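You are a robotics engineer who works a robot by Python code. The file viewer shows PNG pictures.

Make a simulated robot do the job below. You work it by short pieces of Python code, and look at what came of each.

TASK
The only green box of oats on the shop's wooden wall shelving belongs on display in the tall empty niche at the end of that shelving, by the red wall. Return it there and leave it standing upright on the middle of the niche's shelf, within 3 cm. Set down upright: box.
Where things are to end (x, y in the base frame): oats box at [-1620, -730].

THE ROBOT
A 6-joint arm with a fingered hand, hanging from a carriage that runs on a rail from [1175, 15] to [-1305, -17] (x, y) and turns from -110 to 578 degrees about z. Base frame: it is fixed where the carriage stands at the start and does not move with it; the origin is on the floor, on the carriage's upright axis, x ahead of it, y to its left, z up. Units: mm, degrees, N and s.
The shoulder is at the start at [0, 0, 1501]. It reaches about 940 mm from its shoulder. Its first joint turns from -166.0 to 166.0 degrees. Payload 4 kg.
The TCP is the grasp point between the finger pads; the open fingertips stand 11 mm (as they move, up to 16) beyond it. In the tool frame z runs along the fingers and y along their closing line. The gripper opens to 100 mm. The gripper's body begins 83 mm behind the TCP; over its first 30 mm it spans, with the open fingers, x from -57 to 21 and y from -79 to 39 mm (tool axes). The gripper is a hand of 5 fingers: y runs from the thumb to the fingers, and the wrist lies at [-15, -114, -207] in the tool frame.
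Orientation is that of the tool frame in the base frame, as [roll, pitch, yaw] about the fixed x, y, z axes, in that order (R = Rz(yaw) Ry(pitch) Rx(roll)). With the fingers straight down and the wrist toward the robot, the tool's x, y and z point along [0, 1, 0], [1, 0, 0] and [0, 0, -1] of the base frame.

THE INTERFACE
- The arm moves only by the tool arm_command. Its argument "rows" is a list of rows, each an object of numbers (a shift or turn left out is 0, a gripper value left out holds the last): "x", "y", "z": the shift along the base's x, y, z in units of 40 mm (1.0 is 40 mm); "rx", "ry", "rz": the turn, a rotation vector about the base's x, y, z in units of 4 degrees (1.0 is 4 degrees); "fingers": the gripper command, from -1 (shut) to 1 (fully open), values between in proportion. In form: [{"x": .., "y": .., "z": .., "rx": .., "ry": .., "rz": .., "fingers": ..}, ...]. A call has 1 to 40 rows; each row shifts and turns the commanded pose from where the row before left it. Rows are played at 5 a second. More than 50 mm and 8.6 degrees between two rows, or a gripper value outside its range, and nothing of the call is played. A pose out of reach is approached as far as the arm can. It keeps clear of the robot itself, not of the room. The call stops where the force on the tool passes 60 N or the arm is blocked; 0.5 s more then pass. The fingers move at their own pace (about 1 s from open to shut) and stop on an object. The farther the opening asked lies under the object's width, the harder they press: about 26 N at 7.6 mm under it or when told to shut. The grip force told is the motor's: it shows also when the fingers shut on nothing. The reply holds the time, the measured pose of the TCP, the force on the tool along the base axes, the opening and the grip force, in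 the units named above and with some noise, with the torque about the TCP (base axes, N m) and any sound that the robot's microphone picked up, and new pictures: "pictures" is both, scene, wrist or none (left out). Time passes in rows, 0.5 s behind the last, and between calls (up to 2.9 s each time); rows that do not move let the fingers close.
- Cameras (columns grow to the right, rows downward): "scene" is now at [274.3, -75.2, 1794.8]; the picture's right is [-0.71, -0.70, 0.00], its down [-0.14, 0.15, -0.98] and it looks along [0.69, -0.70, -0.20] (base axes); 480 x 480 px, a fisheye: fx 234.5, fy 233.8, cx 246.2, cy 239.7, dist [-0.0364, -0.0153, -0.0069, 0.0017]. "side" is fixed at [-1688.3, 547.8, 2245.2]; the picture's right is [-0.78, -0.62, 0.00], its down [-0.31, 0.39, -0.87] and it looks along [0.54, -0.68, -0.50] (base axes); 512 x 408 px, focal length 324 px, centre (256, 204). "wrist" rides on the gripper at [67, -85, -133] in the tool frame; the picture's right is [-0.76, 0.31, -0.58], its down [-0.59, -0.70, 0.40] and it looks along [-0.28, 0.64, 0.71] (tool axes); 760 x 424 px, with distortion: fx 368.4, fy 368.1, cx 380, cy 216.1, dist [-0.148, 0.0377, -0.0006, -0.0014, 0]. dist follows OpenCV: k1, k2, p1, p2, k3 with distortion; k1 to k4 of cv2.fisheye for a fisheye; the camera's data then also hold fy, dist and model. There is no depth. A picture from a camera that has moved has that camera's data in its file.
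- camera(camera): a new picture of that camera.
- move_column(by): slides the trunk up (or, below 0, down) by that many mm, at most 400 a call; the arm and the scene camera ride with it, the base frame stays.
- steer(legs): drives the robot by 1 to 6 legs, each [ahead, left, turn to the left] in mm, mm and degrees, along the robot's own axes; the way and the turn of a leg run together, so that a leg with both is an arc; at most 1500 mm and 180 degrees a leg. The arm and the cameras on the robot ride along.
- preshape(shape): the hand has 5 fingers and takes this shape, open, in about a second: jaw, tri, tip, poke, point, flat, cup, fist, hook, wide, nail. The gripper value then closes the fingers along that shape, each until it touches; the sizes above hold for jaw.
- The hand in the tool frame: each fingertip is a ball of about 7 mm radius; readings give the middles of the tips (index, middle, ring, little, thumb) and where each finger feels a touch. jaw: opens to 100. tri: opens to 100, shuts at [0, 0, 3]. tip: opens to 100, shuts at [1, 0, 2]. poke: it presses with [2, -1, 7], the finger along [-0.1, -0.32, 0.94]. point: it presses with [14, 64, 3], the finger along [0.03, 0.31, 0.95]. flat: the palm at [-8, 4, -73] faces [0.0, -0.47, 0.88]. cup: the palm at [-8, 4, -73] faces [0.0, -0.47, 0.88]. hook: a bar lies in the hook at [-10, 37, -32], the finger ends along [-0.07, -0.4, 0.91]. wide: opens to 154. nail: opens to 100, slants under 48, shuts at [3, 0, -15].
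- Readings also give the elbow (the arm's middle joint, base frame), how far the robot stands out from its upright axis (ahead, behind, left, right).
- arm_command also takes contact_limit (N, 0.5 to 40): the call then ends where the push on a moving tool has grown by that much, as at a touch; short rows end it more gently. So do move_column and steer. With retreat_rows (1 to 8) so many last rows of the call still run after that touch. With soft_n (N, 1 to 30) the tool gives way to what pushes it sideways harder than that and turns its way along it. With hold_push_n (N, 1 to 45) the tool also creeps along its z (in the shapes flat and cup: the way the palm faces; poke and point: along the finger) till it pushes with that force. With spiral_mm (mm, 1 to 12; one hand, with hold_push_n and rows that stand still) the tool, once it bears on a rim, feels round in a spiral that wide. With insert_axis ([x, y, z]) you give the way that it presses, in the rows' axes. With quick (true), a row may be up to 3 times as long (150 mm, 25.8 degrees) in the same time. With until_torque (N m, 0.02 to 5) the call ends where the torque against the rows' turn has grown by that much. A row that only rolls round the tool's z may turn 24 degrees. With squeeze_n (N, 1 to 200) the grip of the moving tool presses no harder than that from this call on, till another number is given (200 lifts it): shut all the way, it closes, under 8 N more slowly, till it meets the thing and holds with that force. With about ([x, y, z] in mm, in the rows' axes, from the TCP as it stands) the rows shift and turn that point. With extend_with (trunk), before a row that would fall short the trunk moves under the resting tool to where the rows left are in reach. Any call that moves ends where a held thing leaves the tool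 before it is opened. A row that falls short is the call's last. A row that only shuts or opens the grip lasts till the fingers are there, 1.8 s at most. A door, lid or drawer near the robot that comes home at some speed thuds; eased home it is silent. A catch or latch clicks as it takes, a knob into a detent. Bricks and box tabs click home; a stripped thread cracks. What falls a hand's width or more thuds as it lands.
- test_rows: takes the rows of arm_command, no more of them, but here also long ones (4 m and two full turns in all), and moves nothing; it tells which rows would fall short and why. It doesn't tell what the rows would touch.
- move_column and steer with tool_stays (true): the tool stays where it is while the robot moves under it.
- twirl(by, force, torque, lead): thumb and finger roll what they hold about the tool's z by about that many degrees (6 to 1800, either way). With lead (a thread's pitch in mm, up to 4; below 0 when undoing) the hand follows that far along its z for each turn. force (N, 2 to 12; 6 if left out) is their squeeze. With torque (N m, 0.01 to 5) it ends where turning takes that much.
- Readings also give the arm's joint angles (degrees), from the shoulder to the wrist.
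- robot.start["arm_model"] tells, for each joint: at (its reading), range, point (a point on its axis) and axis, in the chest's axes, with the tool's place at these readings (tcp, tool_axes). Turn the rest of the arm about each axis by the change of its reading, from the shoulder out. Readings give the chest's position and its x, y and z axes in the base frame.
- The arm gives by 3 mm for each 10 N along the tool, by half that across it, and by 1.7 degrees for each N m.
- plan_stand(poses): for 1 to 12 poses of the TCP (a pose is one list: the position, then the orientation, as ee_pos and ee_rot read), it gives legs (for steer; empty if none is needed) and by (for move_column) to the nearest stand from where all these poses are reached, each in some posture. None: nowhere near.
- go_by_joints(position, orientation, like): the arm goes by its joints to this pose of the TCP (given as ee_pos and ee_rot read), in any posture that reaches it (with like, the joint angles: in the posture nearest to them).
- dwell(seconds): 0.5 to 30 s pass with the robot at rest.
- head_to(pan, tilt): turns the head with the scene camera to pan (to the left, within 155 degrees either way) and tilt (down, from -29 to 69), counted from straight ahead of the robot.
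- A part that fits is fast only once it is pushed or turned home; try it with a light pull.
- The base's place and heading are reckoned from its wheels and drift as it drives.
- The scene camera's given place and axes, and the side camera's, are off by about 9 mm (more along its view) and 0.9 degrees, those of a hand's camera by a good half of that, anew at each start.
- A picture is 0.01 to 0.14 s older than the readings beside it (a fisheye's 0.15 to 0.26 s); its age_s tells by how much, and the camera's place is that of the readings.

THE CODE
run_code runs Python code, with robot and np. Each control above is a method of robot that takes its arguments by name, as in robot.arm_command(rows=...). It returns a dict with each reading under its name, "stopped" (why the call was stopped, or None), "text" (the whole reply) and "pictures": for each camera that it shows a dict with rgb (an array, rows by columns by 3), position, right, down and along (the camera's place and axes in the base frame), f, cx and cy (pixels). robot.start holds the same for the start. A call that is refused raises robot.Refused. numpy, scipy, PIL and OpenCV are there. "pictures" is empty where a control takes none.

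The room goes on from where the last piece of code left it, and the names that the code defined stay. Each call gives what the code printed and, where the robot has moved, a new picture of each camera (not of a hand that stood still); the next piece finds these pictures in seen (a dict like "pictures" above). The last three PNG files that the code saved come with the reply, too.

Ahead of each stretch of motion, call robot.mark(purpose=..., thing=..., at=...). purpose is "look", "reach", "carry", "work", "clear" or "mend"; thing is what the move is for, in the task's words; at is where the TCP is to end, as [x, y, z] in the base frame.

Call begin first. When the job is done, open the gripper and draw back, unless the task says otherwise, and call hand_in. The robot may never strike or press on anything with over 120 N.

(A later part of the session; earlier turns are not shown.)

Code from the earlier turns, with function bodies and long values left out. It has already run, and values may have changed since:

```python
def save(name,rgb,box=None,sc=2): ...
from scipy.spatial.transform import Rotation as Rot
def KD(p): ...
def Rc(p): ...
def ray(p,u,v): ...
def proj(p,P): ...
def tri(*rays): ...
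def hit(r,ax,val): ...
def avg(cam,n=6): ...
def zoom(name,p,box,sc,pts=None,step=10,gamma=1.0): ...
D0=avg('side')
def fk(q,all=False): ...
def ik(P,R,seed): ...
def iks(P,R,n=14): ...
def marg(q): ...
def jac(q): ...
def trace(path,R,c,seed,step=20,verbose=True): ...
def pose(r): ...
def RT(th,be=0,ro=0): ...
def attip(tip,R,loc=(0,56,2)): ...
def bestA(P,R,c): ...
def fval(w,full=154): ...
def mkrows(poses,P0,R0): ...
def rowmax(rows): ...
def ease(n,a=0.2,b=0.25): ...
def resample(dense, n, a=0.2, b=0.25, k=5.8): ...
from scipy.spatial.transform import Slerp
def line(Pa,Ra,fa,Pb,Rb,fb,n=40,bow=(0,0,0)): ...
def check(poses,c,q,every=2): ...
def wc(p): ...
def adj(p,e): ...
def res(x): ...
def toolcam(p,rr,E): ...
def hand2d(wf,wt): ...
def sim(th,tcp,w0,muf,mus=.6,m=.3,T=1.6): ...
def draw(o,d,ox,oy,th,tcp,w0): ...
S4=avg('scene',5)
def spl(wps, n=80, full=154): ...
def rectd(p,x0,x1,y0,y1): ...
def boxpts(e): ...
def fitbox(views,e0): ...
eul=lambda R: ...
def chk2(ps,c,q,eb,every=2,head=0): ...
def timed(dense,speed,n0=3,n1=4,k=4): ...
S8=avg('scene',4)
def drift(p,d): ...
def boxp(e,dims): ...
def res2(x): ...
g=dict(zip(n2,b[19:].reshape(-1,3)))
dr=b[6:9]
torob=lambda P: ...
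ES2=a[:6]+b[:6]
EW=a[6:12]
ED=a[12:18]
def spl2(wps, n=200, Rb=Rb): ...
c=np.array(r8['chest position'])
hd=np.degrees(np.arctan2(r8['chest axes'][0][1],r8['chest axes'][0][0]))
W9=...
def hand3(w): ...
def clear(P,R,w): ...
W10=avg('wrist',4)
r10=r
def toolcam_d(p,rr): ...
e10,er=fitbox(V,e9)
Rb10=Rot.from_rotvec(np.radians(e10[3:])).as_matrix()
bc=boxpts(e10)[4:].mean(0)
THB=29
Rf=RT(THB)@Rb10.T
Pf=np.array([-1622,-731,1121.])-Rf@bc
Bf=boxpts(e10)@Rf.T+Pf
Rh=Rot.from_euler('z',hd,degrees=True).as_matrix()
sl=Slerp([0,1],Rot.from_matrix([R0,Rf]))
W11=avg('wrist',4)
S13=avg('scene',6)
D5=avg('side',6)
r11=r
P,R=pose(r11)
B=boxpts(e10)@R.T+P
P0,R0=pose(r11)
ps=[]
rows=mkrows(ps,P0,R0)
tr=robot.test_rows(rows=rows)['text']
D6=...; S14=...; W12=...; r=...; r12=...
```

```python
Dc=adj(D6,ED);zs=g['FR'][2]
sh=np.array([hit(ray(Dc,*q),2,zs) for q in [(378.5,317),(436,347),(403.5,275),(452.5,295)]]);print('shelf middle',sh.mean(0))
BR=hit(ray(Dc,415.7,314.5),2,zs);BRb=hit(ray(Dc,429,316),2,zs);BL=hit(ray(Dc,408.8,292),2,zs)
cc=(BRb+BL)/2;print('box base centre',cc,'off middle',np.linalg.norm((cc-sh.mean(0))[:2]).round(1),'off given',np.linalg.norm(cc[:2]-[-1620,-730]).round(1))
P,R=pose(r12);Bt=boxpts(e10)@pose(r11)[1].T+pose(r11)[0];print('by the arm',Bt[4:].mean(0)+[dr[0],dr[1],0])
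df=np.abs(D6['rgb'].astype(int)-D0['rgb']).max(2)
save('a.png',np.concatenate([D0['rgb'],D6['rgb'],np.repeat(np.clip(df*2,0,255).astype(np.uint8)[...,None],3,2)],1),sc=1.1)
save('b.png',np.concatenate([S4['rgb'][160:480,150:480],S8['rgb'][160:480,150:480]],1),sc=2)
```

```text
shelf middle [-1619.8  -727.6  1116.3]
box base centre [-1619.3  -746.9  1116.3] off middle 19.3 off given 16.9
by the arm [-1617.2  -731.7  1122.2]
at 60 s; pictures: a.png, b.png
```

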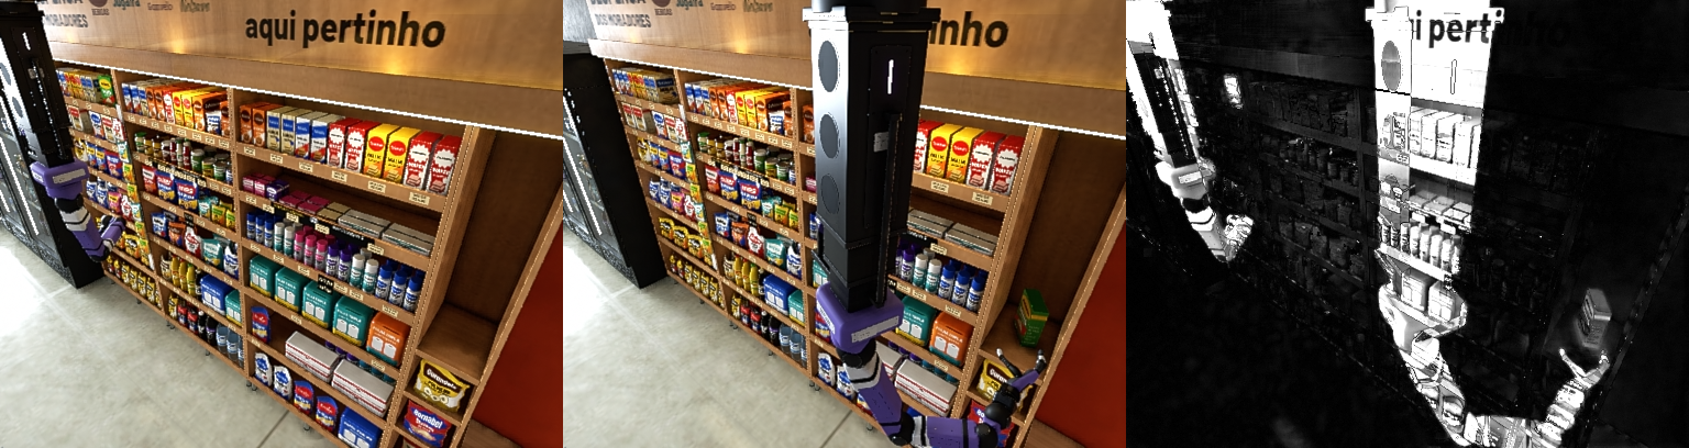

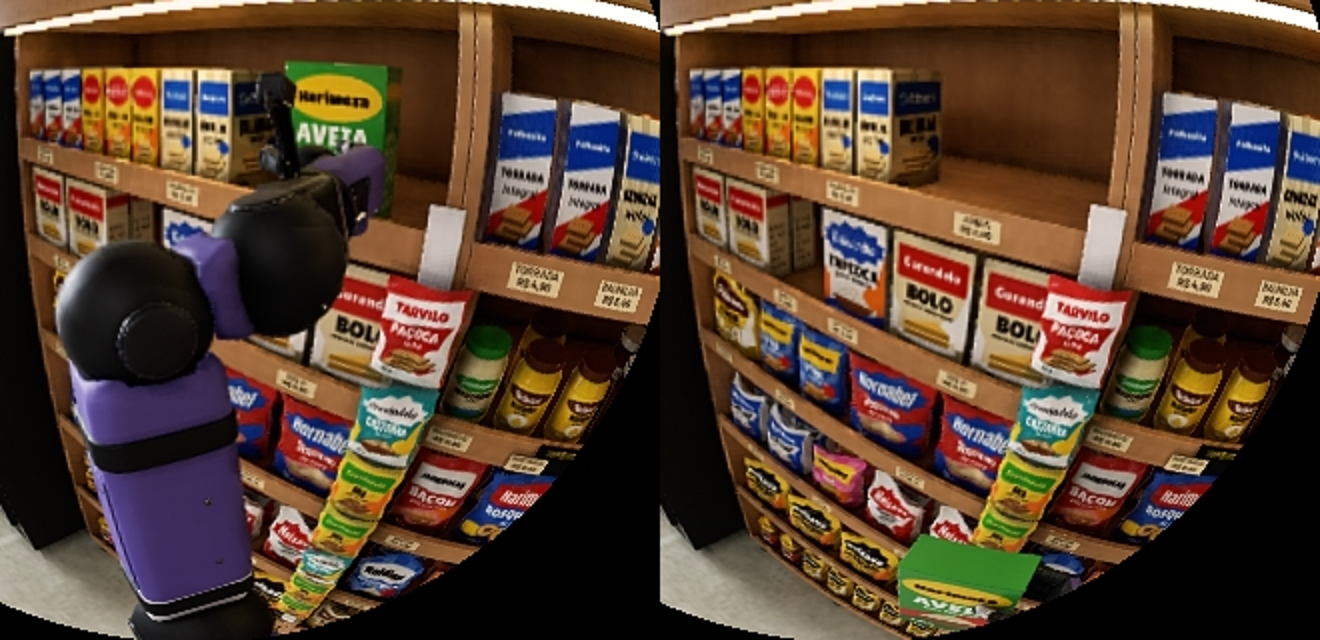

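```python
def vline(views):
    A=[];bb=[]
    for p,uvs in views:
        for uv in uvs:
            o,d=ray(adj(p,EW),*uv);n=np.array([-d[1],d[0]]);n/=np.linalg.norm(n);A.append(n);bb.append(n@o[:2])
    x=np.linalg.lstsq(np.array(A),np.array(bb),rcond=None)[0];return x,(np.array(A)@x-bb).round(1)
print('back right',vline([(W9,[(150,47),(300,157)]),(W10,[(160,57),(305,135)]),(W11,[(240,55),(335,116)]),(W12,[(290,152),(440,255)])]))
print('back left',vline([(W9,[(80,228),(215,314)]),(W10,[(60,271),(250,380)]),(W11,[(100,247),(280,380)]),(W12,[(160,242),(370,383)])]))
Wc=adj(W12,EW);Sc=adj(S14,ES2)
print('front right edge',hit(ray(Wc,440,140),0,-1742),'front left edge',hit(ray(Wc,60,340),0,-1512))
print('back-right floor corner',hit(ray(Wc,465,270),1,-903),hit(ray(Wc,389,394),1,-903))
print('box TR',tri(ray(Wc,319,260.5),ray(adj(W11,EW),252,208),ray(Sc,270.5,230.5)),'TRback',tri(ray(Wc,348,220),ray(adj(W11,EW),347,110),ray(Sc,276.5,224)),'TL',tri(ray(Wc,298,302),ray(adj(W11,EW),241.5,326)))
for z in (1116,1122,1128):
    print(z,'scene: shelf FR',hit(ray(Sc,306.3,276.3),2,z),'box BR',hit(ray(Sc,267.5,271.5),2,z),'side',hit(ray(Dc,436,347),2,z),hit(ray(Dc,415.7,314.5),2,z))
```

```text
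back right (array([-1723.6,  -861.2]), array([ 2.1, -0.7, -1.1,  0.3, -0.4,  0.3,  0.8, -1.2]))
back left (array([-1496.4,  -919.2]), array([ 1.2, -0.3, -3.5, -2. ,  4.7,  2.7, -3.1,  0.4]))
front right edge [-1742.   -552.6  1282.1] front left edge [-1512.   -538.1  1400.4]
back-right floor corner [-1730.7  -903.   1120.7] [-1502.2  -903.   1115.3]
box TR (array([-1630.2,  -665.3,  1310.3]), [2.0, 0.4, 1.7]) TRback (array([-1677.1,  -687. ,  1310.5]), [1.9, 1.0, 2.7]) TL (array([-1569.3,  -768.3,  1307.6]), [0.3, 0.3])
1116 scene: shelf FR [-1746.2  -559.9  1116. ] box BR [-1643.1  -675.1  1116. ] side [-1738.4  -554.   1116. ] [-1627.9  -672.8  1116. ]
1122 scene: shelf FR [-1740.2  -556.   1122. ] box BR [-1638.2  -670.   1122. ] side [-1738.1  -548.2  1122. ] [-1628.3  -666.3  1122. ]
1128 scene: shelf FR [-1734.3  -552.1  1128. ] box BR [-1633.3  -664.9  1128. ] side [-1737.8  -542.4  1128. ] [-1628.6  -659.8  1128. ]
at 60 s; pictures: none, as the robot has not moved
```

Request:
hand_in()

```text
Handed in.
```

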